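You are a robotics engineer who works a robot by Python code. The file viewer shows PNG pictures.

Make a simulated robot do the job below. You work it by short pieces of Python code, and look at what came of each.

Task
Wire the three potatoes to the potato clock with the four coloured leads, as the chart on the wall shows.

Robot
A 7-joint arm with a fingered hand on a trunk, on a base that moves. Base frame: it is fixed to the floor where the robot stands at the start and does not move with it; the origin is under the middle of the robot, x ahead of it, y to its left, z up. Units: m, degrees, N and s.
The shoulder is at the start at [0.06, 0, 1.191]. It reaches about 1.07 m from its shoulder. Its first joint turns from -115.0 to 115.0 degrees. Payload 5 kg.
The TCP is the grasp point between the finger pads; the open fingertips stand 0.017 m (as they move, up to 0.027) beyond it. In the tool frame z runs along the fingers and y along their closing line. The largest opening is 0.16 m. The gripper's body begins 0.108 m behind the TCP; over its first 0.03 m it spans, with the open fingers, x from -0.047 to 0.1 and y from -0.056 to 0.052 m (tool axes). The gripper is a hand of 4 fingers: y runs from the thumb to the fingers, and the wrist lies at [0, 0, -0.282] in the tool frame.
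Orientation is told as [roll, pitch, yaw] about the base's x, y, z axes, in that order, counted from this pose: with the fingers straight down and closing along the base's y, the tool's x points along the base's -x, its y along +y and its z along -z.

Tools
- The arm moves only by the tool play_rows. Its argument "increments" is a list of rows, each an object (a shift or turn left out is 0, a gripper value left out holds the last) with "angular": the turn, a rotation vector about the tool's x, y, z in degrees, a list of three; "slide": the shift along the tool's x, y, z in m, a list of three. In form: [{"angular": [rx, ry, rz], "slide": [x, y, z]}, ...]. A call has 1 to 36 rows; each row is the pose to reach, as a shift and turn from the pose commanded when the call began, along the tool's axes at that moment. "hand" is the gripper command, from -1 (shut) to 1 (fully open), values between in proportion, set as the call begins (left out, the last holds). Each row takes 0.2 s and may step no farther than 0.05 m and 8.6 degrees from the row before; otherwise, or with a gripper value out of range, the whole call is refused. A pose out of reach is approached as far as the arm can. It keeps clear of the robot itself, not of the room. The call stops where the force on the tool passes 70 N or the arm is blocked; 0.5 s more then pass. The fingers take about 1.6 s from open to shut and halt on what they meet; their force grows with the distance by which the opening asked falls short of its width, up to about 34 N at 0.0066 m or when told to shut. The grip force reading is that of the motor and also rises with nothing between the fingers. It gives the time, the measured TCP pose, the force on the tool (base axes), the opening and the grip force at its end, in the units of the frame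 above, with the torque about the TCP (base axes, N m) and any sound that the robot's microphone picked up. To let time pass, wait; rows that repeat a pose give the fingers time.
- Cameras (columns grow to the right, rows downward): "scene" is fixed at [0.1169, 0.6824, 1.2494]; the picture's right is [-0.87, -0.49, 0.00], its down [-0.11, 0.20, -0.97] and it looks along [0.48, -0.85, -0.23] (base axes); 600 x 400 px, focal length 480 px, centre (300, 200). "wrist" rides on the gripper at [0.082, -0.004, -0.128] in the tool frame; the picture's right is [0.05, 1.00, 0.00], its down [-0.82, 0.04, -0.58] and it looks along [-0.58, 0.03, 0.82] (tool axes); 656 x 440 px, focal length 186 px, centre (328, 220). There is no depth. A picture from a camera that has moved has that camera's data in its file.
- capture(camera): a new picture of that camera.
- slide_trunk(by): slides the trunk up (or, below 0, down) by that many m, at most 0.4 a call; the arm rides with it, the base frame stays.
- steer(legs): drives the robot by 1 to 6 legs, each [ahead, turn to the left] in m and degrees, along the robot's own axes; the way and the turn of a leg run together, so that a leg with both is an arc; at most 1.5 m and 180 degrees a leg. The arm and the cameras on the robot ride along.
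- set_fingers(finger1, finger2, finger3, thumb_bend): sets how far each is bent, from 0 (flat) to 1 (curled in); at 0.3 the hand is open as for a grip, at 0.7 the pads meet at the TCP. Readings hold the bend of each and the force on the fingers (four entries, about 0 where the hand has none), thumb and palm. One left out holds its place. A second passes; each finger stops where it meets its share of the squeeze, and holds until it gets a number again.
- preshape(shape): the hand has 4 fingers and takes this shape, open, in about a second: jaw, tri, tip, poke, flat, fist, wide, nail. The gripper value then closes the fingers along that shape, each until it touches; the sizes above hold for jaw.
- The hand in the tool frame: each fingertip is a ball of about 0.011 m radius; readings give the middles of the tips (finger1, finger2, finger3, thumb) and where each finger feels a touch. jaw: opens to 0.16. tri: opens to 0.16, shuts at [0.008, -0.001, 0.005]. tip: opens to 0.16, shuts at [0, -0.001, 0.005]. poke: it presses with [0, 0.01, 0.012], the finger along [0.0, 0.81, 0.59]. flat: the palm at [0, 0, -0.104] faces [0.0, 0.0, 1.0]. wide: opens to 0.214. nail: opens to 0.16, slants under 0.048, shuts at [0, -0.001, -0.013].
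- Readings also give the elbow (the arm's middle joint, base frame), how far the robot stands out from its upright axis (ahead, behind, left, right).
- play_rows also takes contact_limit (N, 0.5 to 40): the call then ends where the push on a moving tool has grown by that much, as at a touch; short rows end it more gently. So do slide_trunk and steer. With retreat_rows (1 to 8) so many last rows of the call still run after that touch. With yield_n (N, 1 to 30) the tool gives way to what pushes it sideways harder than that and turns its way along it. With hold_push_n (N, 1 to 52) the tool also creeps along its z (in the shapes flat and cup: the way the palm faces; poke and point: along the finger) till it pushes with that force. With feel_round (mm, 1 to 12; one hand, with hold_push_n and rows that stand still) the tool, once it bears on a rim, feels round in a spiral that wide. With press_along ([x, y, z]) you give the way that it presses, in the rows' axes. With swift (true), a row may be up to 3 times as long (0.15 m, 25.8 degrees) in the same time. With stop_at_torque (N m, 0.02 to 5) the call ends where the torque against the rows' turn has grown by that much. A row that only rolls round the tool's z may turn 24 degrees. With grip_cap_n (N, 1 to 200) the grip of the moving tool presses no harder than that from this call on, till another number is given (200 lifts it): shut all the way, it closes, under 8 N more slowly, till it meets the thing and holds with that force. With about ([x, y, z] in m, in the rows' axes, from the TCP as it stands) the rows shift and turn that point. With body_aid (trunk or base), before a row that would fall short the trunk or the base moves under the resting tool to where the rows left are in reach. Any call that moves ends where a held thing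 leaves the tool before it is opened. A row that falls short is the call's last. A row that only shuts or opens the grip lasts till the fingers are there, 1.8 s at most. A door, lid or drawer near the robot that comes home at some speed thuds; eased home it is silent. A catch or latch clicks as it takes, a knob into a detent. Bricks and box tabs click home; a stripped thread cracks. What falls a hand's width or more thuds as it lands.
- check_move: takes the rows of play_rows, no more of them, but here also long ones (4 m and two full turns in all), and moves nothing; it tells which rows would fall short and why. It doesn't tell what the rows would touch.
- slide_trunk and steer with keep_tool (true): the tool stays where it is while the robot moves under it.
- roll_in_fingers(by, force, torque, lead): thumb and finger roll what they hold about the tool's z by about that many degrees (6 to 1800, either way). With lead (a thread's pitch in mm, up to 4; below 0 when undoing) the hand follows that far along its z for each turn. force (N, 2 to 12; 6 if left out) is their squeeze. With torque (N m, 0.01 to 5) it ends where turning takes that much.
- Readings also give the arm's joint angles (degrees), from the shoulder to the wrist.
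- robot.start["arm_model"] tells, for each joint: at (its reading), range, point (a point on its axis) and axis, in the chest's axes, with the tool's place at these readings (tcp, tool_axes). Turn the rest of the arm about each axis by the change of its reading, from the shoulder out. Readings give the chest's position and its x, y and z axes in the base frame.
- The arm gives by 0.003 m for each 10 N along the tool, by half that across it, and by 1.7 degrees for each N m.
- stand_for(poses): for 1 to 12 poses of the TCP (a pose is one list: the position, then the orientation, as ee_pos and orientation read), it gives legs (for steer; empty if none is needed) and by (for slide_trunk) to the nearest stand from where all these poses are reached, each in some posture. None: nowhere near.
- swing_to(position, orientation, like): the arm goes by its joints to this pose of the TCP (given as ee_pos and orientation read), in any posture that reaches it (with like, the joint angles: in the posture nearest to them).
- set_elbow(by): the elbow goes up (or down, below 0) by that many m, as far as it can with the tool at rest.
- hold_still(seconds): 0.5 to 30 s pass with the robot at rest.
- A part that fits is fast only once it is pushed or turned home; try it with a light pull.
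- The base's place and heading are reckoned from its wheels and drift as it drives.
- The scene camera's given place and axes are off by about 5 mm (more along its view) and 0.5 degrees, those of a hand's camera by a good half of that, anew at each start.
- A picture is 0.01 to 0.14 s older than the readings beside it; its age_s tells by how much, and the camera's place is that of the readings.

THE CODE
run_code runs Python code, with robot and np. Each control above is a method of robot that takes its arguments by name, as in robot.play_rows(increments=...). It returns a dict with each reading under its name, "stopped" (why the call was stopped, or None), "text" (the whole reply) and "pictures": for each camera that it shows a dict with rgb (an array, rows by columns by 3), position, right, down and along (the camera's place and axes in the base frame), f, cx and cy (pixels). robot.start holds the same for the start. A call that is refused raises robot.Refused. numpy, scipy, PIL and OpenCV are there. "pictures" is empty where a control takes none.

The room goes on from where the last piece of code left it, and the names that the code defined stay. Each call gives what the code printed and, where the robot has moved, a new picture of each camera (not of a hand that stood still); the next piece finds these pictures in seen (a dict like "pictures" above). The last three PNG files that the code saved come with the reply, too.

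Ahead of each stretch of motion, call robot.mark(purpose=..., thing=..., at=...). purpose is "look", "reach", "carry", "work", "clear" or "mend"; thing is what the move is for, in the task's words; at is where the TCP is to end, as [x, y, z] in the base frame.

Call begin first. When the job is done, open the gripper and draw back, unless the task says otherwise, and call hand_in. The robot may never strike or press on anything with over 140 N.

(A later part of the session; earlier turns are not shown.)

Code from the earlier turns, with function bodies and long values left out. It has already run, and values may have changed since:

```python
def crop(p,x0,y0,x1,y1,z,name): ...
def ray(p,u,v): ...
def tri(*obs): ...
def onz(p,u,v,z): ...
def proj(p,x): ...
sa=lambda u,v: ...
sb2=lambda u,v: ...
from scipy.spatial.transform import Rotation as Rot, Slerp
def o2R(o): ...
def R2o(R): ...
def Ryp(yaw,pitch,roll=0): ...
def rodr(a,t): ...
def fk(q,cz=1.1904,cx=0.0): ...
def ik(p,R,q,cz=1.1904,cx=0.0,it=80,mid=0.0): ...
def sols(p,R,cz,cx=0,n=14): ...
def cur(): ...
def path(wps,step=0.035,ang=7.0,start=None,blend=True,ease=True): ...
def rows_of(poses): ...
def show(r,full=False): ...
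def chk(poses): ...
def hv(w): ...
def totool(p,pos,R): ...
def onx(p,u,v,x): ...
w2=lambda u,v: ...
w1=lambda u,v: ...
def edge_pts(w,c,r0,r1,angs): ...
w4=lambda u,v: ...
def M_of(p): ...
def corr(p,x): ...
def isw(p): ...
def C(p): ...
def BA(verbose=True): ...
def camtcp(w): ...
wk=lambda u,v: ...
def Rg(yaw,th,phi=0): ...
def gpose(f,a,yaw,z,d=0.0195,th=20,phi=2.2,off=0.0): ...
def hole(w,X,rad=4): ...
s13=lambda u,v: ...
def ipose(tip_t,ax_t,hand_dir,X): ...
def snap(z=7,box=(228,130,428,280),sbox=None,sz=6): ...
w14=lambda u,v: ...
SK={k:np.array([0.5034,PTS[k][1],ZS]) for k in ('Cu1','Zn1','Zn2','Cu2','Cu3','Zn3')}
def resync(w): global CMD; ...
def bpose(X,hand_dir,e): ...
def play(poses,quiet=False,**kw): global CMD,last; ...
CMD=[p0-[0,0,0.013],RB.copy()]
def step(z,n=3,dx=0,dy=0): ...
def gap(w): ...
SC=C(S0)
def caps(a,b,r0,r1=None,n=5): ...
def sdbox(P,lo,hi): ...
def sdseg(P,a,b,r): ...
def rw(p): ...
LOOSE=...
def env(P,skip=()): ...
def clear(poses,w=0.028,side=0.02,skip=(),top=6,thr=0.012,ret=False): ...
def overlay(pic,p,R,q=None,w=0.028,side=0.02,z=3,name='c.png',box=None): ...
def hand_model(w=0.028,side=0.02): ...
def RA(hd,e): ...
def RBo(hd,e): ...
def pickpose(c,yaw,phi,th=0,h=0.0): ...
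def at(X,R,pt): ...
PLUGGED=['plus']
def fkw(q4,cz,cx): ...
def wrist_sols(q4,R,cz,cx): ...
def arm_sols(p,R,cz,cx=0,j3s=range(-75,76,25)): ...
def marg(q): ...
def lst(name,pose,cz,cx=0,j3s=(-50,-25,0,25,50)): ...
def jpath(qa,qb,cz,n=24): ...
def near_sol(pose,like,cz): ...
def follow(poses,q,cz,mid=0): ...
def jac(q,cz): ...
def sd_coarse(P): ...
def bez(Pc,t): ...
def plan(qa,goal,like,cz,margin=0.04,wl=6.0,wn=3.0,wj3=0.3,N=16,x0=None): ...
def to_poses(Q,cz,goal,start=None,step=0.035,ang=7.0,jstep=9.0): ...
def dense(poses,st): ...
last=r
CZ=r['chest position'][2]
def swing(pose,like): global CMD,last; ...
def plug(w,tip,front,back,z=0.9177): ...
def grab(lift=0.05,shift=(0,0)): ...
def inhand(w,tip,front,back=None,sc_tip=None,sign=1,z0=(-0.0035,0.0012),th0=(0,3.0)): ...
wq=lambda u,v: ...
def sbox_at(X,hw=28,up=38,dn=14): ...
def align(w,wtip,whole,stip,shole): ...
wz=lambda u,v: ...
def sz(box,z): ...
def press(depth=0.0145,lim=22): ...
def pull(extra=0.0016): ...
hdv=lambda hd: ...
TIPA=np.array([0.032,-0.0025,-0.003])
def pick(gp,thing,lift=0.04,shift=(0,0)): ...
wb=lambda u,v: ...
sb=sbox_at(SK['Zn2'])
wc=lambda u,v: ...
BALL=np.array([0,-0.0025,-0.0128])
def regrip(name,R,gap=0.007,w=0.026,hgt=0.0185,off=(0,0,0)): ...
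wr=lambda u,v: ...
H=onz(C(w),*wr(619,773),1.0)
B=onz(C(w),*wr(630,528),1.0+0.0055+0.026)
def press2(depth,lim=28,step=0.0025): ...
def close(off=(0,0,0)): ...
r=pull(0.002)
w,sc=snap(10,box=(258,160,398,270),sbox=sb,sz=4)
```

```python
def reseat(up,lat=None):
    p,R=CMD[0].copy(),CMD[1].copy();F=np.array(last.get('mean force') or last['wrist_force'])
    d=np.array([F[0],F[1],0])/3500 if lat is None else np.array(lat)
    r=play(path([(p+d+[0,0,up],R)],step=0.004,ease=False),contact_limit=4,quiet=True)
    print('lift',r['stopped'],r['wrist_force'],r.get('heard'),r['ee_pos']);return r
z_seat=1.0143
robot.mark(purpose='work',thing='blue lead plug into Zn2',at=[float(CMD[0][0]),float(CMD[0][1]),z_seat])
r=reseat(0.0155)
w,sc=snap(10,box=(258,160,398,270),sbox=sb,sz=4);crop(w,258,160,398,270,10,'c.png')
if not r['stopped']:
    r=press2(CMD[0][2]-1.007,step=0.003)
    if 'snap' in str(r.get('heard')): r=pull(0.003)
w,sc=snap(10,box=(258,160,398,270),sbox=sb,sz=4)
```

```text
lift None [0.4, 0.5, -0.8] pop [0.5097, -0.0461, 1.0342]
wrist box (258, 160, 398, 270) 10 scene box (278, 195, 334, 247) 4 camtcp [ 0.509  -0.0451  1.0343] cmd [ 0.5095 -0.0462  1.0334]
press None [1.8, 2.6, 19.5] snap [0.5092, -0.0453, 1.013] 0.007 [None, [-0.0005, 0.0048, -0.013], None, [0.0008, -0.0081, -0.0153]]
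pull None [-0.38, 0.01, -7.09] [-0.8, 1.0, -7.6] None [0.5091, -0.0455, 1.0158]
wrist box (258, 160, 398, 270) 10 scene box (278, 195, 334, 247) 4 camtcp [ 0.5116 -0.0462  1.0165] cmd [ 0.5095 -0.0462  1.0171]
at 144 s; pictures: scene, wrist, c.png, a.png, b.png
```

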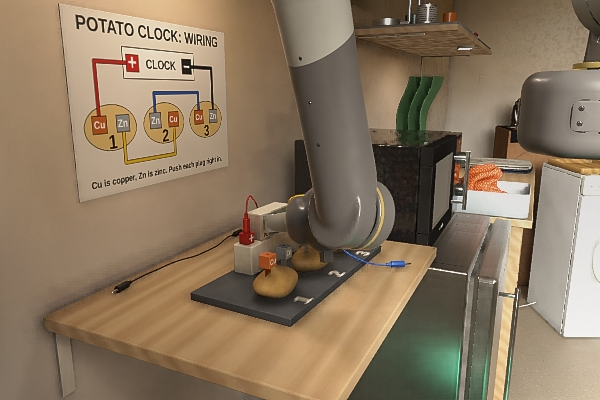

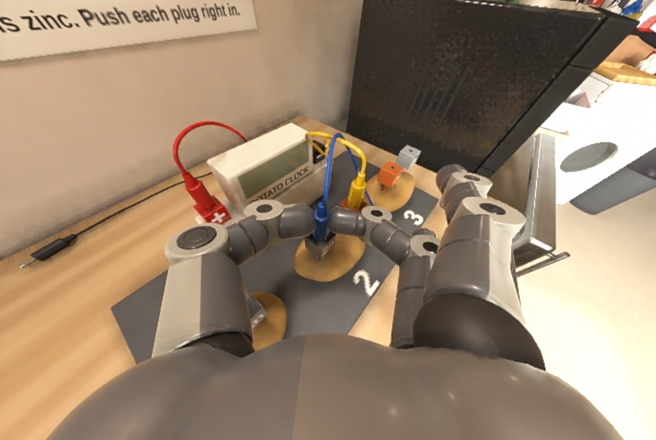

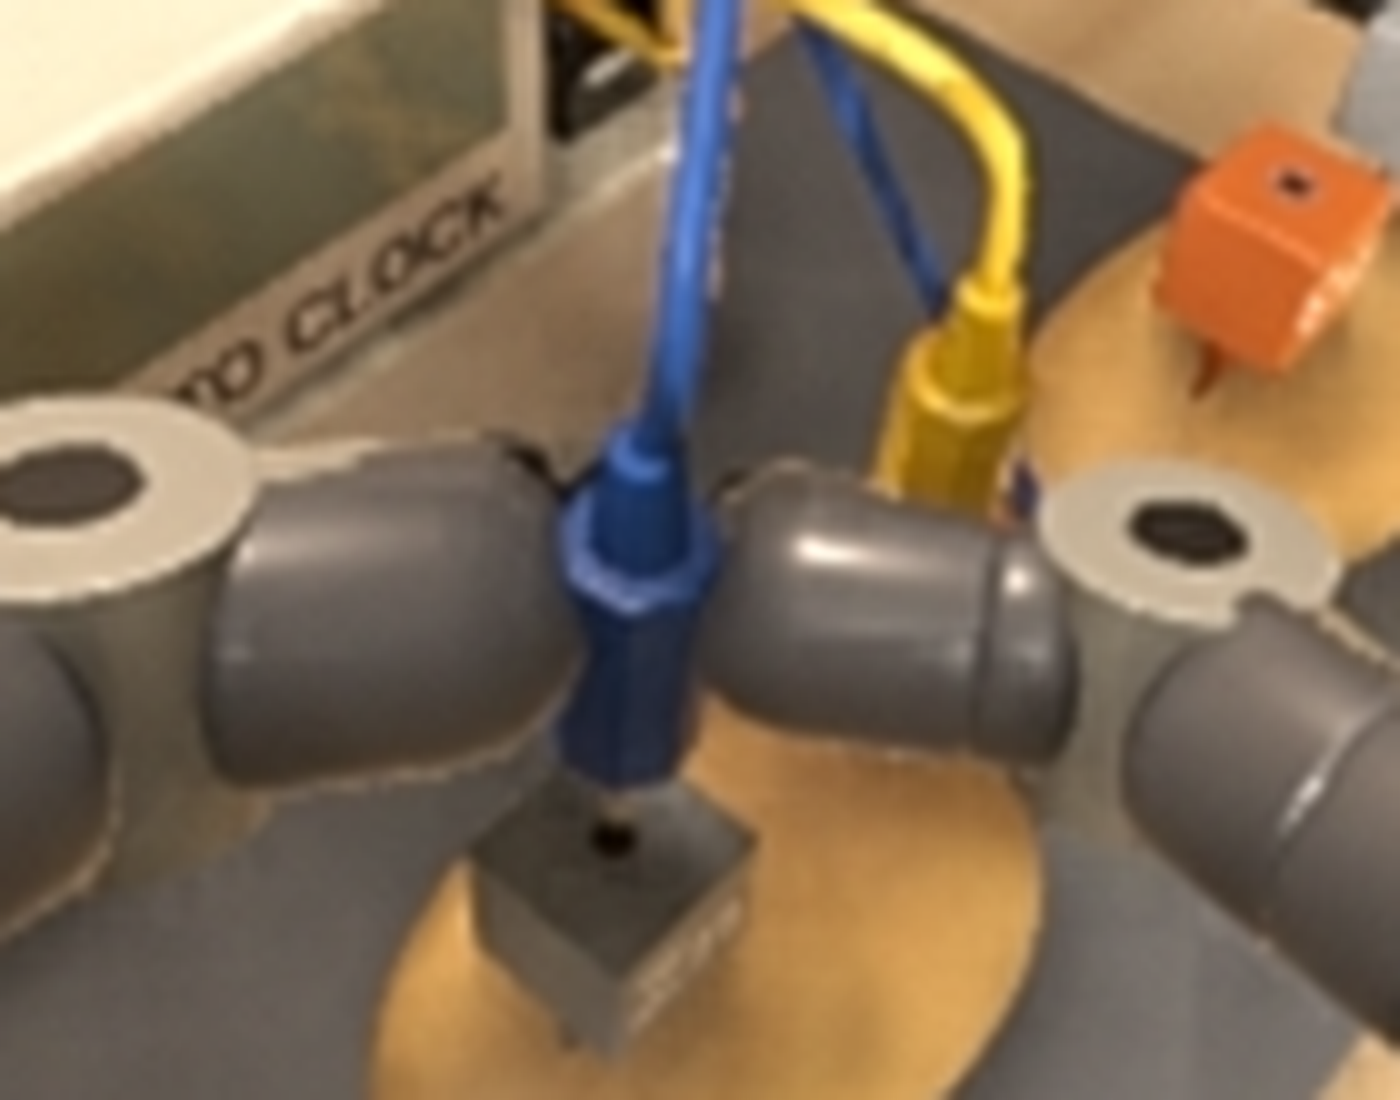

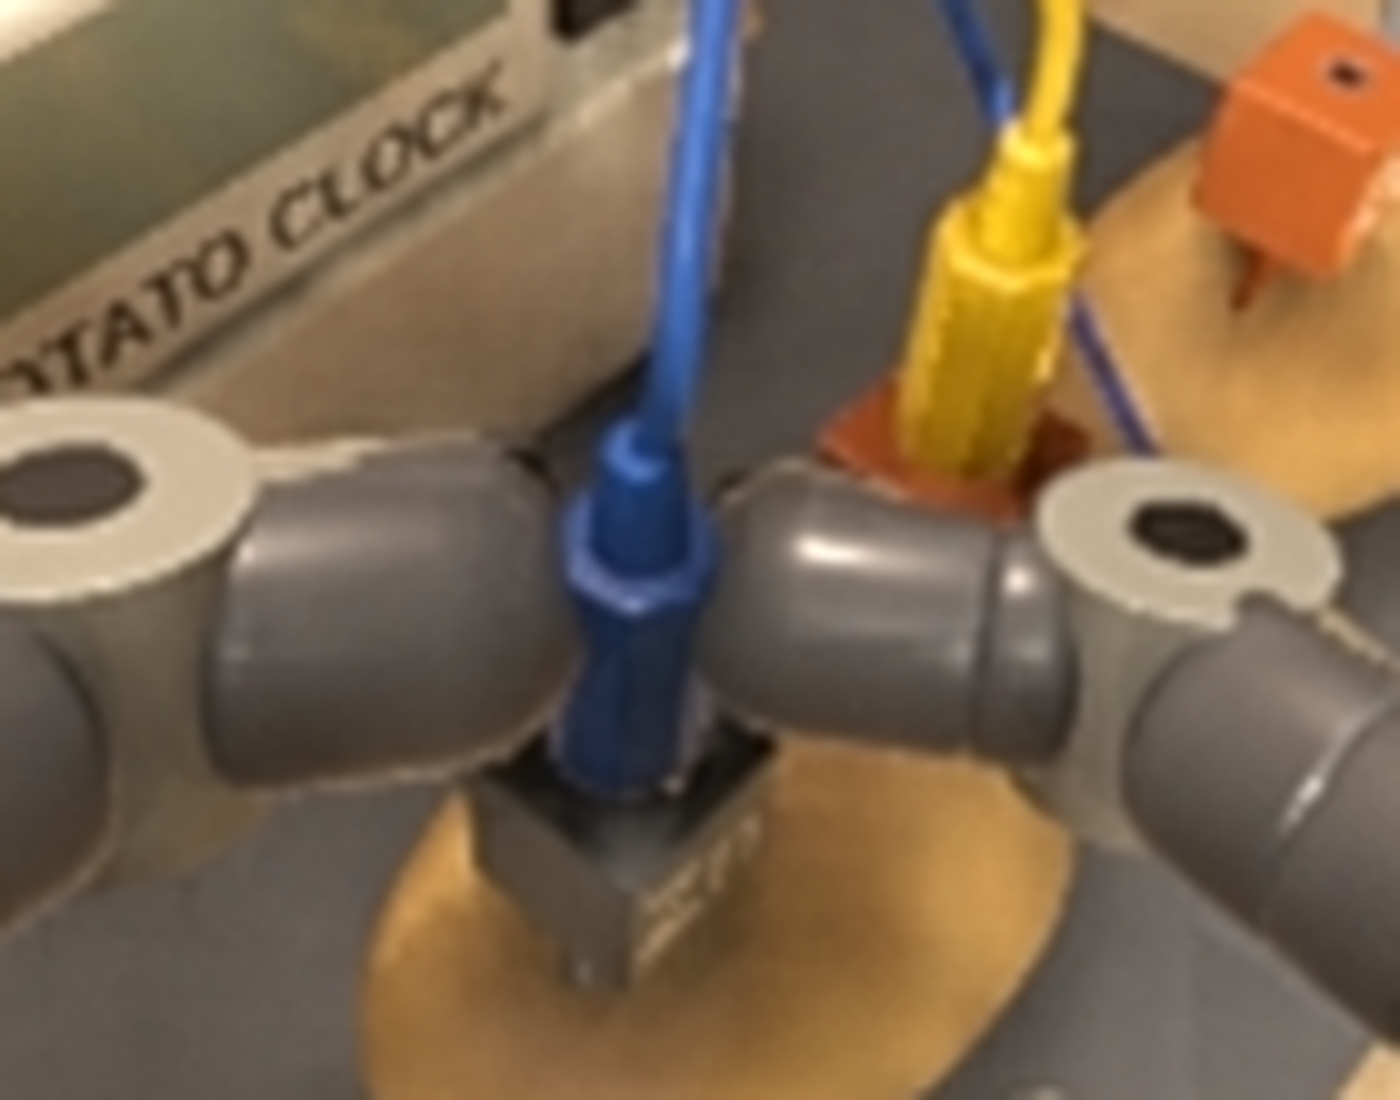

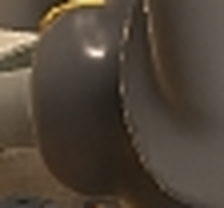

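```python
PLUGGED.append('Zn2')
crop(sc,330,235,430,290,13,'a.png')
crop(w,290,110,450,230,8,'b.png')
```

```text
at 144 s; pictures: a.png, b.png
```

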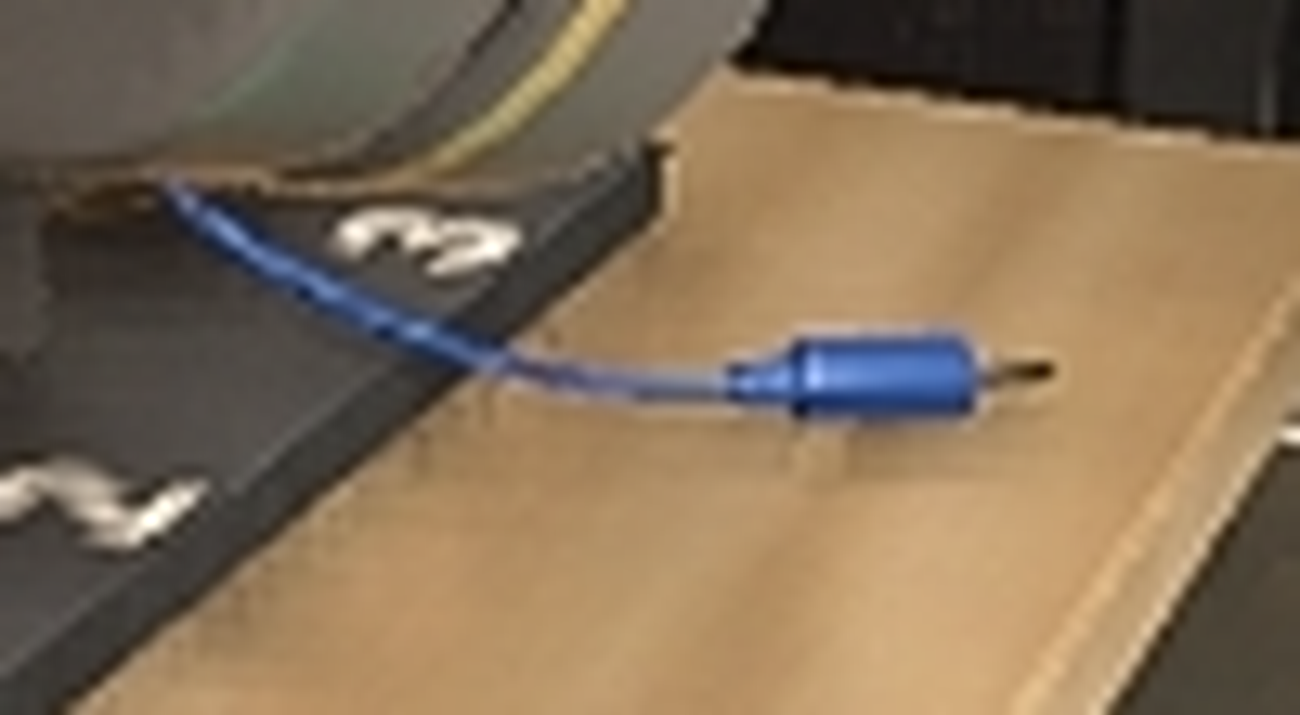

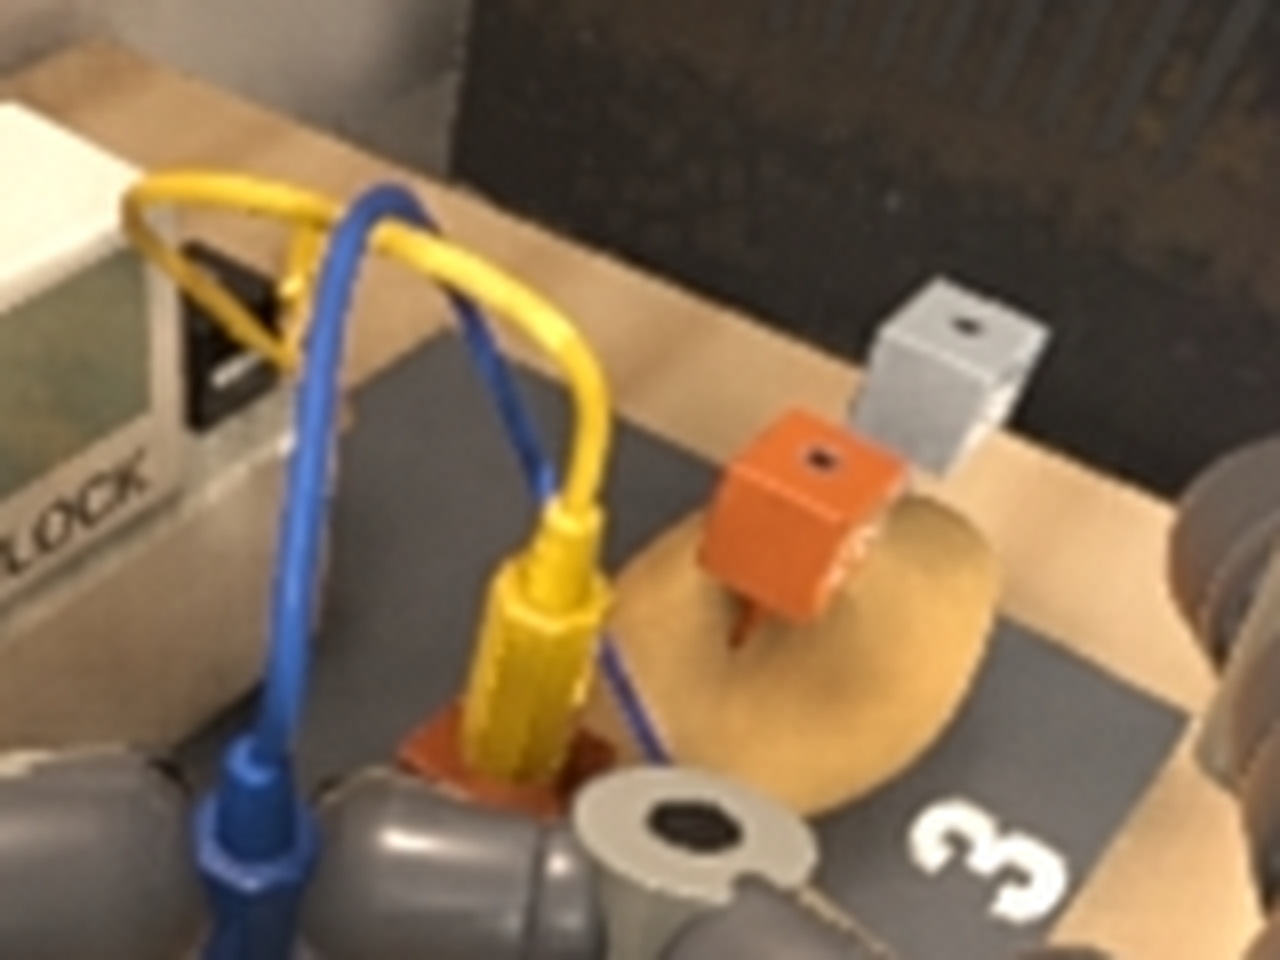

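```python
s3=sz((330,235),13)
t_,f_,b_=[onz(SC,*s3(*uv),0.9177) for uv in((1055,370),(975,374),(800,380))]
a_=(t_-b_)/np.linalg.norm(t_-b_);yaw=np.degrees(np.arctan2(-a_[1],-a_[0]));print(t_,f_,b_,yaw,np.linalg.norm(t_-b_))
LOOSE['bluR']=(t_,b_)
for phi in(1,5.5):
    gp=pickpose(f_-a_*0.0165,yaw,phi);print(phi,gp[0]);clear(gp,skip=('bluR',),thr=0.03,top=8);clear(gp,w=0.006,skip=('bluR',),thr=0.03,top=8)
lst('bluR_A',gp,CZ)
C3=at(SK['Cu3']+[0,0,0.008],RA(225,3),TIPA);lst('Cu3A',C3,CZ)
print(last['joint angles'])
```

```text
[ 0.3578 -0.1946  0.9177] [ 0.3677 -0.1871  0.9177] [ 0.3897 -0.172   0.9177] 35.31542676110905 0.03903737496642772
1 [ 0.3803 -0.1763  0.9101]
thumbtip/table 0mm@0  f2tip/table 1mm@0  f3/table 5mm@0  thumb/table 8mm@0  f2/table 11mm@0  thumb/board 12mm@0  thumbtip/board 18mm@0
thumbtip/table 1mm@0  f2tip/table 1mm@0  f3/table 5mm@0  thumb/table 8mm@0  f2/table 10mm@0  thumb/board 18mm@0  thumbtip/board 24mm@0
5.5 [ 0.3801 -0.176   0.9115]
thumbtip/table -0mm@0  f2tip/table 4mm@0  thumb/table 5mm@0  thumb/board 11mm@0  f2/table 16mm@0  f3/table 16mm@0  thumbtip/board 17mm@0
thumbtip/table 1mm@0  f2tip/table 3mm@0  thumb/table 6mm@0  f2/table 15mm@0  f3/table 16mm@0  thumb/board 17mm@0  thumbtip/board 23mm@0
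bluR_A    [-18,73,-50,125,77,60,118] [6,56,-25,125,68,28,132] X[31,51,0,125,12,10,-173] [55,56,25,125,-75,23,-102] [79,73,50,125,-106,55,-102]
bluR_A    [-18,73,-50,125,-70,-60,-30] [6,56,-25,125,-98,-28,-34] X[31,51,0,125,-163,-10,12] [55,56,25,125,117,-23,90] [79,73,50,125,103,-55,107]
Cu3A      [30,78,-25,106,41,145,33] [55,73,0,106,46,106,58] [80,78,25,106,37,76,79] [105,98,50,106,2,53,116]
Cu3A      [30,78,-25,106,-23,-145,-31] [55,73,0,106,-67,-106,-55] [80,78,25,106,-100,-76,-58] [105,98,50,106,-150,-53,-36]
[-41.6, 66.3, -9.9, 127.4, -120.6, 76.1, -96.2]
at 144 s; pictures: none, as the robot has not moved
```

```python
gp=pickpose(f_-a_*0.0165,yaw,2.5);hov=(gp[0]+[0,0,0.04],gp[1])
qn=np.array(last['joint angles']);R=CMD[1].copy();p0=CMD[0]-[0,0,0.003]
qb=near_sol(hov,np.array([6,50,-25,128,-98,-28,-34.]),CZ);print(qb.round())
def transit(wps,qb,skip=(),w=0.028,step=0.03):
    ps=path(wps,start=(p0,R),step=step);clear(ps,w=w,skip=skip,thr=0.02)
    fo=follow(dense(ps,(p0,R)),qn,CZ);qa2=fo[-1][0];print('rows',len(ps),'end',qa2.round(),all(o for _,o in fo))
    jp=jpath(qa2,qb,CZ);clear(jp,thr=0.05)
    print(np.array([pp for pp,_ in jp[::4]]).round(3).tolist());return ps
for qa in ([-32,45,-14,138,-112,50,-80],[-25,38,-17,139,-105,30,-66],[-22,34,-17,140,-102,22,-60]):
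    qa=np.array(qa,float);pa=fk(qa,CZ)[:2];print(qa,pa[0].round(3),pa[1][:,2].round(2))
    ps=transit([(p0+hdv(130)*0.033+[0,0,0.012],R),pa],qb,skip=('pZn2',))
```

```text
[   5.   48.  -25.  130. -102.  -24.  -33.]
[ -32.   45.  -14.  138. -112.   50.  -80.] [ 0.472 -0.1    1.056] [ 0.37 -0.7  -0.61]
thumbtip/pCu2 4mm@5  thumb/pCu2 14mm@6  thumb/cZn1 14mm@0  thumbtip/cZn2 18mm@0  f2tip/cZn2 19mm@0
rows 7 end [ -22.   44.   -4.  138. -116.   58.  -84.] True
thumb/pCu2 -8mm@2  thumbtip/pCu2 -2mm@2  thumb/cCu3 3mm@10  thumbtip/cCu3 7mm@10  thumb/cZn3 18mm@16  thumb/pot3 19mm@15
[[0.472, -0.1, 1.056], [0.458, -0.126, 1.02], [0.441, -0.145, 0.99], [0.423, -0.159, 0.968], [0.405, -0.167, 0.954], [0.39, -0.173, 0.949]]
[ -25.   38.  -17.  139. -105.   30.  -66.] [ 0.455 -0.107  1.043] [ 0.24 -0.55 -0.8 ]
thumbtip/pCu2 2mm@8  thumb/pCu2 3mm@8  thumb/cZn1 14mm@0  thumbtip/cZn2 17mm@0  f2tip/cZn2 19mm@0
rows 11 end [  -7.   36.    1.  139. -110.   42.  -72.] True
thumb/pCu2 8mm@1  thumb/cCu3 11mm@10  thumbtip/pCu2 15mm@0  thumbtip/cCu3 15mm@10  thumb/cZn3 23mm@16  thumb/pot3 24mm@16
[[0.455, -0.107, 1.043], [0.446, -0.122, 1.014], [0.434, -0.135, 0.991], [0.421, -0.147, 0.972], [0.407, -0.158, 0.959], [0.392, -0.169, 0.952]]
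[ -22.   34.  -17.  140. -102.   22.  -60.] [ 0.451 -0.094  1.045] [ 0.22 -0.45 -0.87]
thumb/pCu2 8mm@10  thumbtip/pCu2 9mm@10  thumb/cZn1 14mm@0  thumbtip/cZn2 17mm@0  f2tip/cZn2 19mm@0
rows 13 end [  -2.   33.    4.  140. -107.   35.  -67.] True
thumb/pCu2 11mm@2  thumb/cCu3 15mm@11  thumbtip/pCu2 17mm@1  thumbtip/cCu3 19mm@10  thumb/cZn3 26mm@16  thumb/pot3 27mm@16
[[0.451, -0.094, 1.045], [0.444, -0.108, 1.018], [0.435, -0.121, 0.995], [0.423, -0.136, 0.977], [0.409, -0.15, 0.963], [0.393, -0.165, 0.954]]
at 144 s; pictures: none, as the robot has not moved
```

```python
def search(first,cands,qb,skip=(),w=0.028,step=0.03,n0=2):
    out=[]
    for c in cands:
        ps=path(first+[c],start=(p0,R),step=step)
        fo=follow(path(ps,start=(p0,R),step=0.025,ang=5,blend=False,ease=False),qn,CZ)
        if not all(o for _,o in fo): continue
        qa2=fo[-1][0];jp=jpath(qa2,qb,CZ,n=14)
        c1=clear(ps[n0+1:],w=w,ret=True)[0];c2=clear(jp[:-2],ret=True)[0]
        L=sum(np.linalg.norm(b[0]-a[0]) for a,b in zip(ps+jp[:-1],ps[1:]+jp))
        out.append((min(c1[1][0],c2[1][0]),L,c,qa2,c1,c2,ps))
    out.sort(key=lambda t:-min(t[0],0.04)+0.03*t[1])
    for o in out[:5]: print('%.3f L%.2f'%o[:2],o[2][0].round(3),o[2][1][:,2].round(2),o[3].round(),o[4],o[5])
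    return out
sl=Slerp([0,1],Rot.from_matrix([R,hov[1]]))
cands=[(np.array([x,y,z]),sl(t).as_matrix()) for x in(0.39,0.41,0.43) for y in(-0.06,-0.11) for z in(1.02,1.05) for t in(0.45,0.6,0.75)]
res=search([(p0+hdv(130)*0.036+[0,0,0.012],R)],cands,qb)
```

```text
0.017 L0.28 [ 0.39 -0.06  1.02] [ 0.17 -0.65 -0.74] [ -16.   44.    7.  141. -102.   54.  -75.] (('thumbtip', 'pZn2'), (np.float64(0.02243578147075596), 0)) (('f3', 'table'), (np.float64(0.017067470018126273), 8))
0.017 L0.31 [ 0.39 -0.06  1.05] [ 0.06 -0.5  -0.86] [ -5.  32.  10. 141. -86.  42. -83.] (('thumb', 'pZn2'), (np.float64(0.01748059583586562), 3)) (('thumb', 'pCu2'), (np.float64(0.017525642185127165), 4))
0.016 L0.30 [ 0.39 -0.06  1.05] [ 0.17 -0.65 -0.74] [-17.  38.   7. 142. -97.  54. -81.] (('thumb', 'pZn2'), (np.float64(0.023919405006873635), 1)) (('thumb', 'pCu2'), (np.float64(0.01629049780260567), 4))
0.016 L0.28 [ 0.39 -0.06  1.02] [ 0.06 -0.5  -0.86] [ -5.  38.  10. 140. -93.  42. -76.] (('thumb', 'pZn2'), (np.float64(0.015506404294066647), 3)) (('thumb', 'pCu2'), (np.float64(0.01785459435832669), 3))
0.013 L0.31 [ 0.39 -0.06  1.05] [-0.01 -0.32 -0.95] [  8.  28.  13. 141. -71.  32. -90.] (('thumb', 'pZn2'), (np.float64(0.012960840883429525), 4)) (('thumb', 'cCu3'), (np.float64(0.016135329249029495), 7))
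at 144 s; pictures: none, as the robot has not moved
```

```python
cands=[(np.array([x,y,z]),sl(t).as_matrix()) for x in(0.345,0.365) for y in(-0.07,-0.12,-0.16) for z in(1.0,1.03) for t in(0.5,0.65,0.8)]
res=search([(p0+hdv(130)*0.04+[0,0,0.012],R)],cands,qb)
```

```text
0.027 L0.30 [ 0.365 -0.07   1.03 ] [ 0.13 -0.6  -0.79] [ -13.   39.    8.  145. -102.   50.  -72.] (('thumbtip', 'pZn2'), (np.float64(0.02722583521499179), 0)) (('f3', 'table'), (np.float64(0.028058615677646528), 9))
0.023 L0.33 [ 0.345 -0.07   1.03 ] [-0.02 -0.25 -0.97] [ 11.  29.  11. 147. -81.  24. -75.] (('thumb', 'pZn2'), (np.float64(0.022529669735763067), 3)) (('thumbtip', 'bluR'), (np.float64(0.0356823398367037), 11))
0.022 L0.31 [ 0.365 -0.07   1.03 ] [ 0.03 -0.44 -0.9 ] [ -1.  33.   9. 145. -92.  37. -73.] (('thumb', 'pZn2'), (np.float64(0.021747239812630003), 3)) (('thumb', 'pot3'), (np.float64(0.031003520260611605), 10))
0.021 L0.29 [ 0.365 -0.07   1.   ] [ 0.13 -0.6  -0.79] [ -12.   45.    8.  143. -107.   50.  -66.] (('thumb', 'cZn1'), (np.float64(0.020991058281994216), 0)) (('f3', 'table'), (np.float64(0.021638360021981554), 9))
0.021 L0.31 [ 0.345 -0.07   1.   ] [-0.02 -0.25 -0.97] [ 11.  35.  10. 145. -94.  24. -61.] (('thumb', 'cZn1'), (np.float64(0.021015816795212226), 0)) (('thumbtip', 'bluR'), (np.float64(0.028574899308876443), 11))
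at 144 s; pictures: none, as the robot has not moved
```

```python
def pressback(d=0.0068):
    p,R=CMD[0].copy(),CMD[1].copy();r=play(path([(p-[0,0,d],R)],step=0.0035,ease=False),quiet=True)
    print('press back',r['stopped'],r['wrist_force'],r.get('heard'));return r
def leave_and_swing(ps,hov,qb,thing,nxt,w_=0.028,minc=0.022):
    robot.mark(purpose='clear',thing=thing,at=[float(v) for v in ps[-1][0]])
    r=play([(p0,R)]*2+ps,hand=hv(w_),quiet=True);print(r['stopped'],r.get('heard'),r['joint angles'])
    if r['stopped']: return r
    qa2=np.array(r['joint angles']);jp=jpath(qa2,qb,CZ);clear(jp,thr=0.04)
    if clear(jp[:-2],ret=True)[0][1][0]>minc:
        robot.mark(purpose='reach',thing=nxt,at=[float(v) for v in hov[0]]);r=swing(hov,qb)
    return r
pressback()
r=leave_and_swing(res[2][6],hov,qb,'blue lead plug in Zn2','blue lead, right plug')
w,sc=snap()
```

```text
press back None [-0.1, 0.4, 8.8] None
None None [-0.8, 33.6, 9.9, 144.3, -91.1, 37.4, -73.7]
thumb/pot3 31mm@17  thumb/cCu3 32mm@15  thumbtip/bluR 32mm@21  thumb/cZn3 34mm@18  thumbtip/pot3 35mm@17  f2tip/bluR 35mm@23
stopped: None
clock 150.5; ee_pos [0.3797, -0.176, 0.9507]; orientation [2.5, 0.0, 35.3]; wrist_force [-0.3, 0.3, -0.7]; moment [0.02, 0.0, 0.01]; gripper_width 0.0281; grasp_force 0.1; bend [0.02, 0.68, 0.01, 0.53]; finger forces [0.1, 0.1, 0.0, 0.0, 0.1, 0.0]; fingertips [[0.0302, 0.1241, -0.0146], [-0.0001, 0.0238, -0.012], [-0.0294, 0.1249, -0.015], [-0.001, -0.0273, -0.0143]]; joint angles [5.2, 48.6, -25.2, 130.0, -101.1, -24.3, -33.9]
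wrist box (228, 130, 428, 280) 7 scene box (330, 188, 470, 308) 6 camtcp [ 0.3815 -0.1752  0.9506] cmd [ 0.3802 -0.1762  0.9506]
at 151 s; pictures: scene, wrist, a.png, b.png
```

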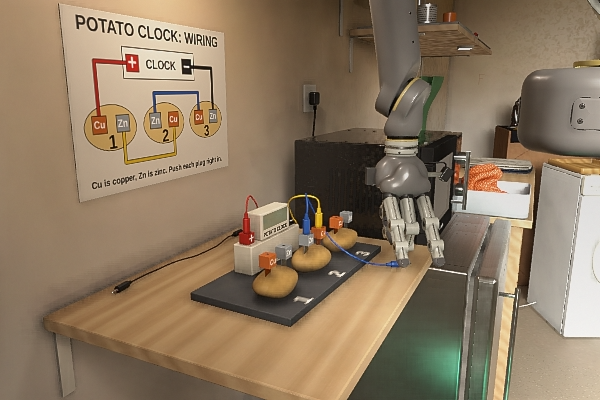

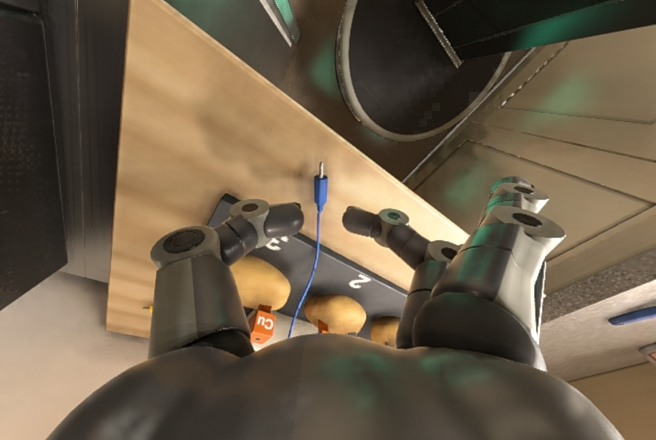

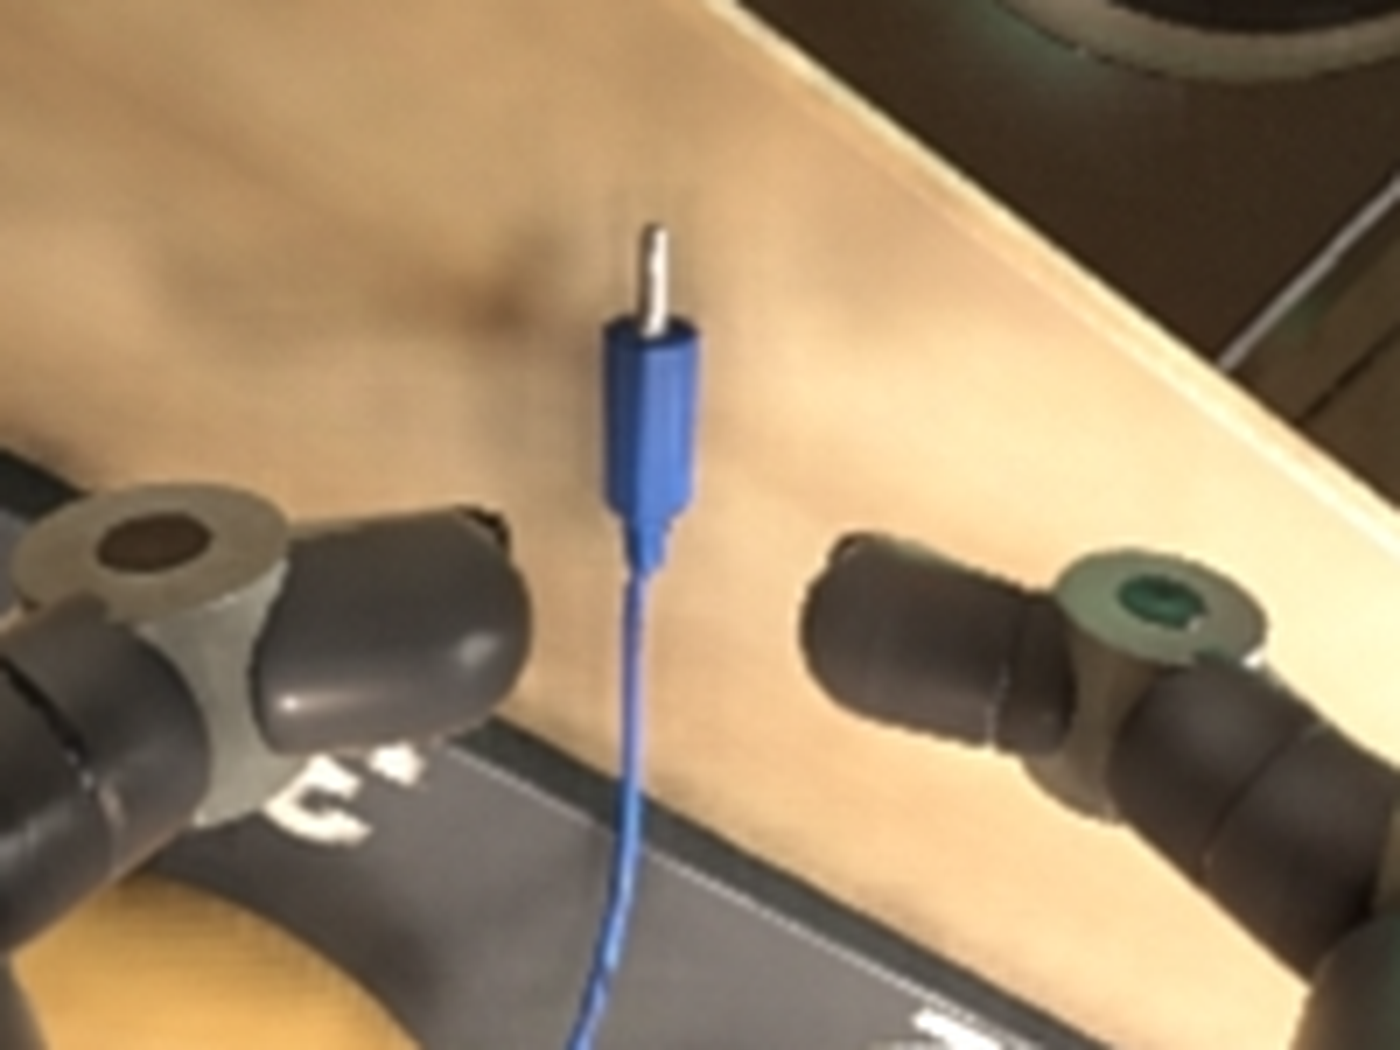

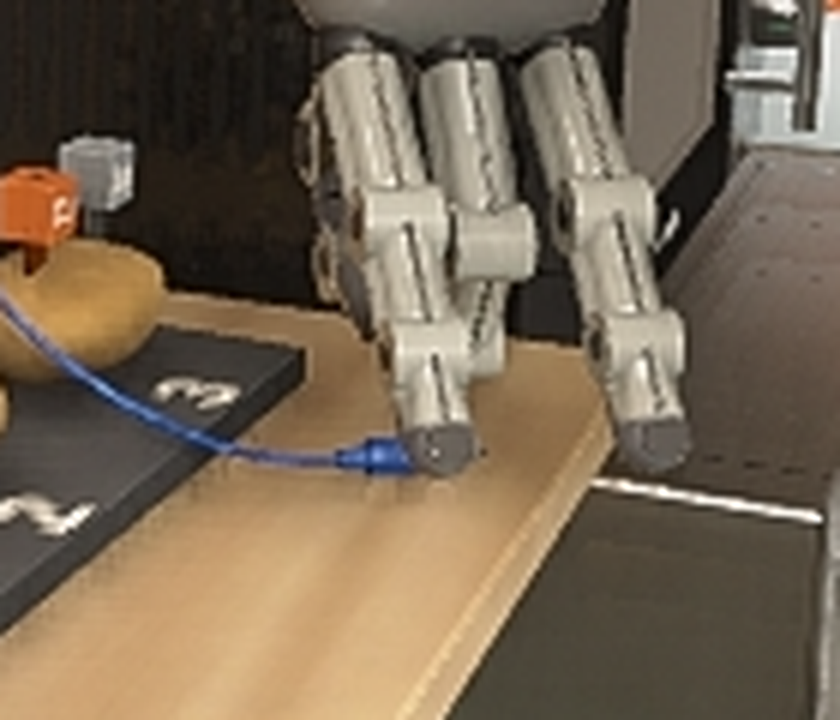

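```python
t_,f_,b_,a_,yaw=plug(w,wk(655,224),wk(652,327),wk(648,501))
gp=pickpose(f_-a_*0.0165,yaw,2.0);print(gp[0]);clear(gp,skip=('bluR',),thr=0.02)
if np.linalg.norm(gp[0][:2]-CMD[0][:2])<0.008:
    r=pick(gp,'blue lead, right plug',lift=0.04,shift=(0.003,0.002))
    w,sc=snap(14,box=(278,150,378,240))
```

```text
tip [ 0.3595 -0.1933  0.9177] front [ 0.3704 -0.1856  0.9177] back [ 0.3913 -0.1706  0.9177] pin 0.0134 body 0.0258 yawA 35.5
[ 0.3829 -0.1747  0.9104]
thumbtip/table 0mm@0  f2tip/table 2mm@0  thumb/table 7mm@0  f3/table 8mm@0  thumb/board 9mm@0  f2/table 12mm@0
down stopped in row 3: the force on the tool changed by as much as was asked; the commanded pose now lies on the row's line, as far along as the tool got [0.3827, -0.1756, 0.9125] [0.2, 0.3, 1.4]
stopped: None
clock 155.1; ee_pos [0.3814, -0.1729, 0.9107]; orientation [2.7, -0.2, 35.4]; wrist_force [-1.1, 0.6, 5.0]; moment [0.39, 0.17, 0.06]; gripper_width 0.0064; grasp_force 10.1; bend [0.22, 0.74, 0.13, 0.58]; finger forces [0.1, 7.3, 3.9, 0.0, 8.4, 0.1]; fingertips [[0.0299, 0.0996, 0.0034], [-0.0004, 0.0109, -0.0112], [-0.0302, 0.1121, -0.0046], [-0.0006, -0.0174, -0.0153]]; joint angles [9.6, 53.9, -19.7, 127.2, -93.8, -20.3, -43.2]
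   touch [None, [0.0002, 0.0028, -0.0101], [-0.0298, 0.1111, 0.0049], [-0.0001, -0.0081, -0.0099]]
   joints allow a turn about the tool's z of [210.0, -180.0]
stopped: None
clock 156.6; ee_pos [0.3848, -0.1728, 0.9495]; orientation [2.0, 0.2, 35.4]; wrist_force [-0.2, 0.5, 0.2]; moment [0.0, 0.0, -0.01]; gripper_width 0.004; grasp_force 19.9; bend [0.27, 0.74, 0.27, 0.87]; finger forces [0.1, 15.4, 0.0, 0.0, 15.4, 0.0]; fingertips [[0.0293, 0.0937, 0.0042], [-0.0004, 0.0109, -0.0112], [-0.0302, 0.0944, 0.0052], [-0.0001, -0.0171, -0.0156]]; joint angles [4.5, 48.6, -24.7, 129.9, -100.8, -23.3, -33.7]
   touch [None, [-0.0003, 0.0033, -0.01], None, [-0.0001, -0.0081, -0.0109]]
   joints allow a turn about the tool's z of [200.0, -180.0]
wrist box (278, 150, 378, 240) 14 scene box (327, 188, 467, 308) 6 camtcp [ 0.3865 -0.171   0.9498] cmd [ 0.3844 -0.1709  0.9507]
at 157 s; pictures: scene, wrist, a.png, b.png
```

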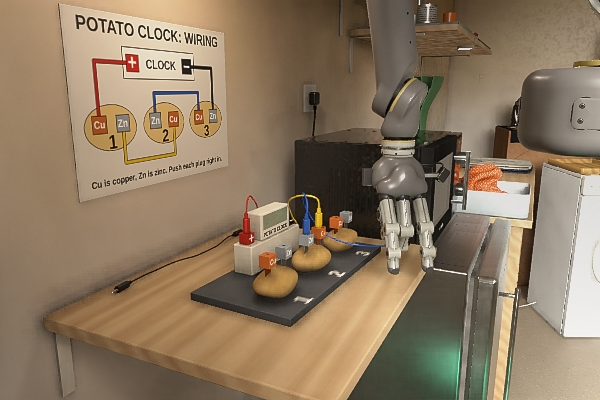

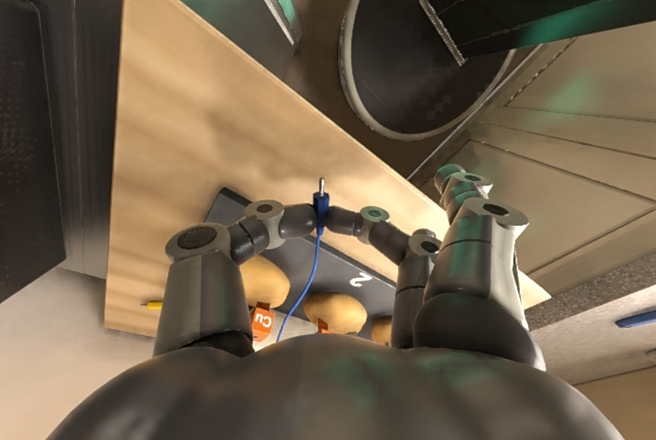

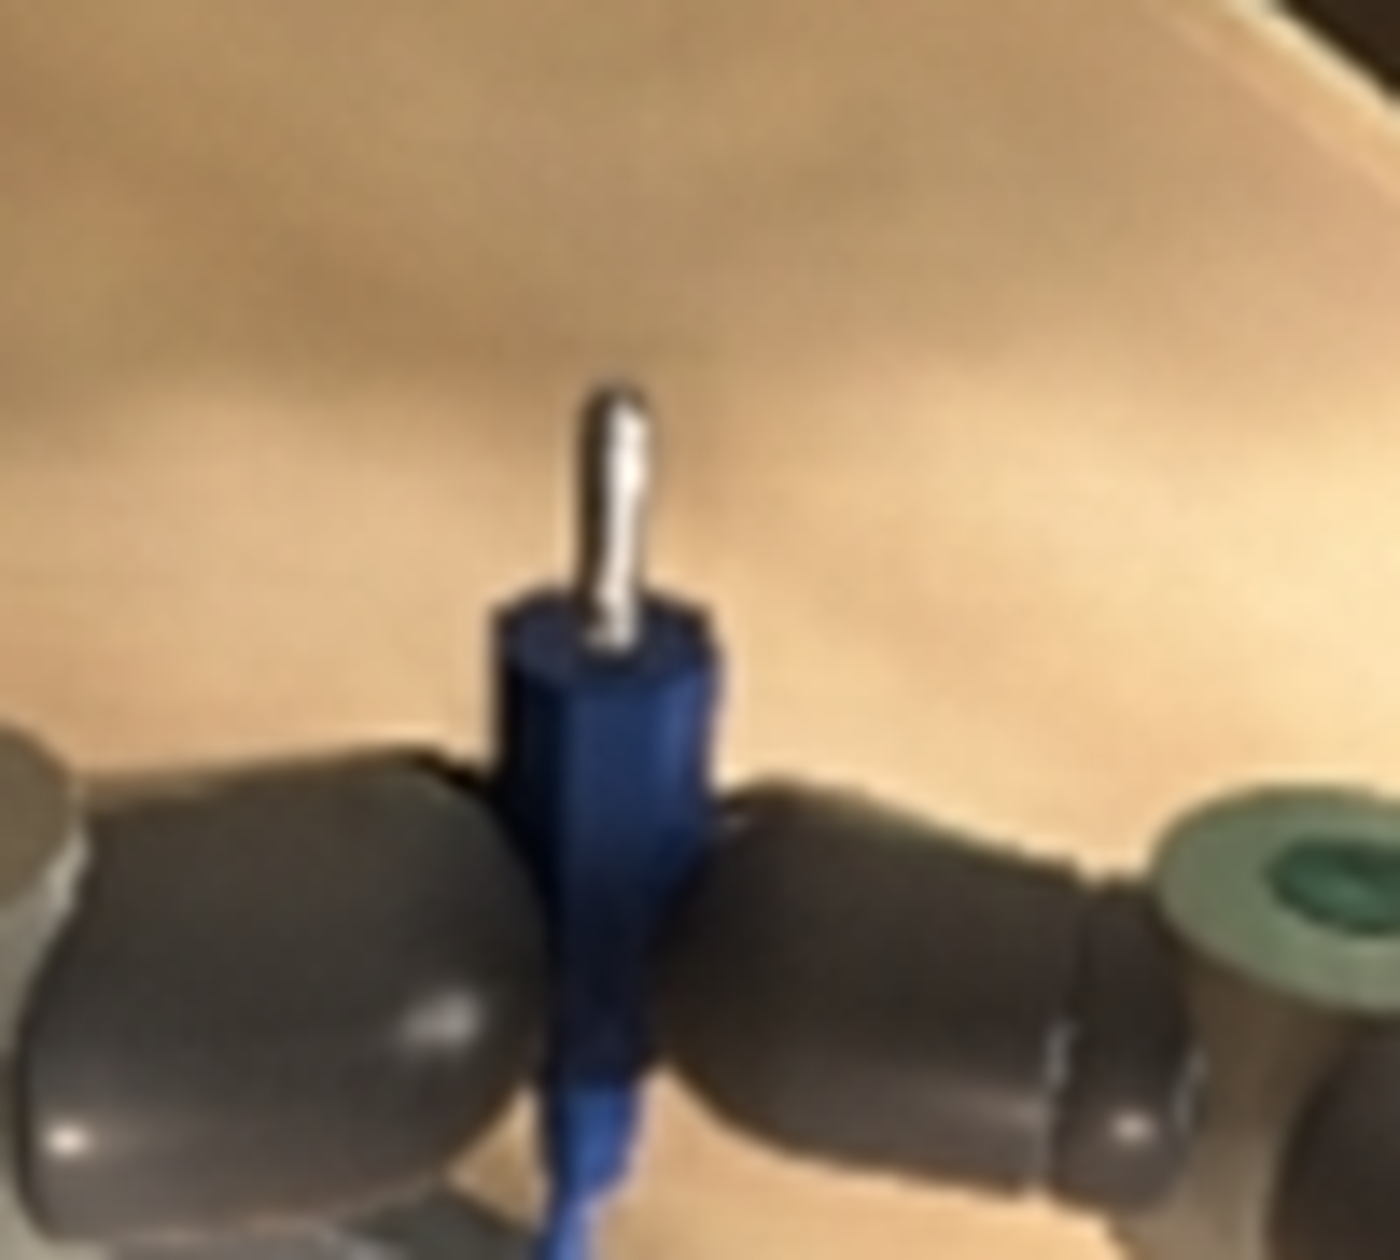

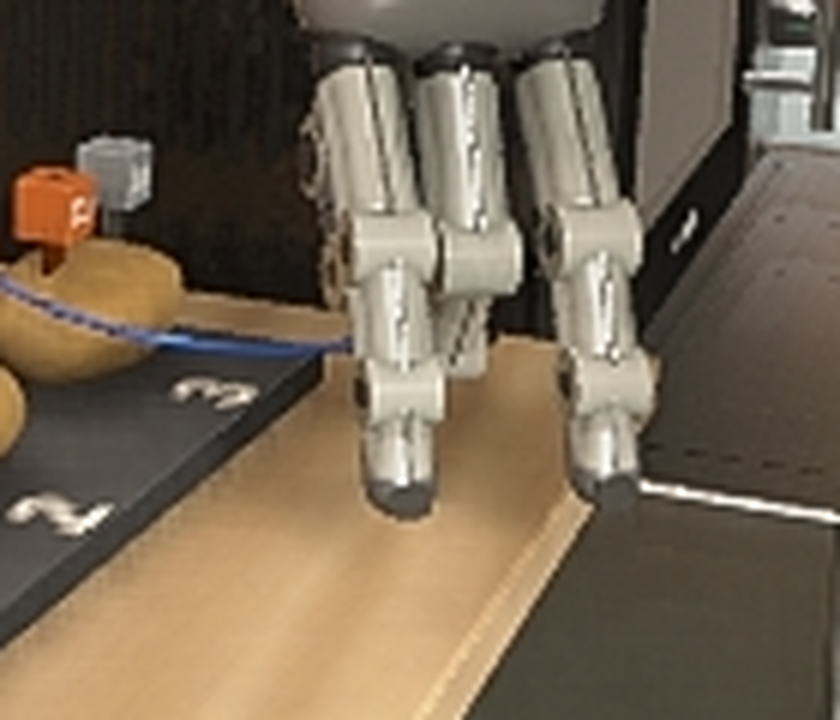

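```python
wa=lambda u,v:np.array([278+u/14,150+v/14])
TIP,ax=inhand(w,wa(615,385),wa(608,635),sign=1,z0=(-0.006,0.0012),th0=(0,1.5))
LOOSE.pop('bluR',None)
C3=at(SK['Cu3']+[0,0,0.008],RA(226,3),TIP)
st=tuple(CMD);qn=np.array(last['joint angles'])
m1=(np.array([0.425,-0.178,1.045]),RA(220,52))
m2=(C3[0]+[-0.022,-0.012,0.028],RA(225,10))
ps=path([m1,m2,C3],step=0.03);clear(ps,w=0.006,thr=0.03,top=10)
fo=follow(dense(ps,st),qn,CZ)
for q,ok in fo[::5]+[fo[-1]]: print(q.round(),ok)
print(len(ps),[(pp+RR@TIP).round(3).tolist() for pp,RR in ps])
for g in(0,):
    clear(at(SK['Cu3']-[0,0,0.008],RA(226,3),TIP),w=0.026,thr=0.03,top=10)
    clear(at(SK['Cu3']+[0,0,0.0165],RA(226,18),BALL),w=0.026,thr=0.03,top=10)
```

```text
front [ 0.0161 -0.0024 -0.0057] tip [ 0.0304 -0.0025 -0.0058] theta -0.4 skew -0.3 res [ 0.1 -0.7 -0.1  0.8  0.3 -0.3 -0.1]
thumb/cZn3 21mm@13  cam/board 24mm@13  cam/table 25mm@13  thumbtip/cCu3 27mm@13  thumbtip/cZn3 28mm@13  f2tip/cCu3 28mm@13
[   7.   47.  -24.  131. -100.  -25.  -37.] True
[ 20.  41. -19. 133. -90. -32. -54.] True
[ 29.  39. -17. 134. -84. -44. -61.] True
[ 38.  40. -14. 132. -81. -57. -64.] True
[ 46.  46. -10. 128. -79. -69. -63.] True
[ 53.  53.  -5. 122. -78. -80. -62.] True
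[ 58.  61.   1. 115. -77. -90. -59.] True
[ 61.  74.   7. 105. -76. -98. -57.] True
[ 61.  74.   7. 105. -76. -98. -57.] True
14 [[0.365, -0.192, 0.964], [0.372, -0.193, 0.977], [0.38, -0.195, 0.99], [0.388, -0.196, 1.004], [0.397, -0.197, 1.017], [0.406, -0.197, 1.028], [0.417, -0.195, 1.031], [0.428, -0.191, 1.032], [0.44, -0.188, 1.032], [0.452, -0.184, 1.033], [0.464, -0.18, 1.035], [0.478, -0.175, 1.033], [0.495, -0.166, 1.018], [0.503, -0.161, 1.008]]
thumb/cZn3 8mm@0  cam/table 9mm@0  thumbtip/cZn3 12mm@0  thumbtip/cCu3 13mm@0  f2tip/cCu3 15mm@0  cam/board 15mm@0  thumb/cCu3 26mm@0  f2/cCu3 29mm@0
thumbtip/cCu3 7mm@0  thumb/cZn3 7mm@0  f2tip/cCu3 9mm@0  thumbtip/cZn3 11mm@0  thumb/cCu3 23mm@0  f2/cCu3 26mm@0
at 157 s; pictures: none, as the robot has not moved
```

```python
robot.mark(purpose='carry',thing='blue lead, right plug to Cu3',at=[float(v) for v in C3[0]])
r=play(ps)
sb=sbox_at(SK['Cu3'])
w,sc=snap(14,box=(278,140,378,230),sbox=sb,sz=18)
```

```text
stopped: None
clock 159.8; ee_pos [0.5063, -0.1536, 1.0365]; orientation [-9.5, -86.5, 55.5]; wrist_force [-1.1, -0.7, -0.8]; moment [0.0, 0.0, -0.01]; gripper_width 0.0039; grasp_force 19.8; bend [0.27, 0.74, 0.27, 0.87]; finger forces [0.1, 14.9, 0.0, 0.0, 14.9, 0.0]; fingertips [[0.0293, 0.0937, 0.0042], [-0.0001, 0.0102, -0.0119], [-0.0302, 0.0944, 0.0052], [-0.0001, -0.0171, -0.0156]]; joint angles [61.5, 73.8, 6.9, 104.5, -76.8, -96.8, -57.6]
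   touch [None, [0.0004, 0.002, -0.0102], None, [0.0, -0.0083, -0.0099]]
   joints allow a turn about the tool's z of [230.0, -150.0]
wrist box (278, 140, 378, 230) 14 scene box (308, 178, 364, 230) 18 camtcp [ 0.5082 -0.1529  1.0378] cmd [ 0.5067 -0.1535  1.0381]
at 160 s; pictures: scene, wrist, a.png, b.png
```

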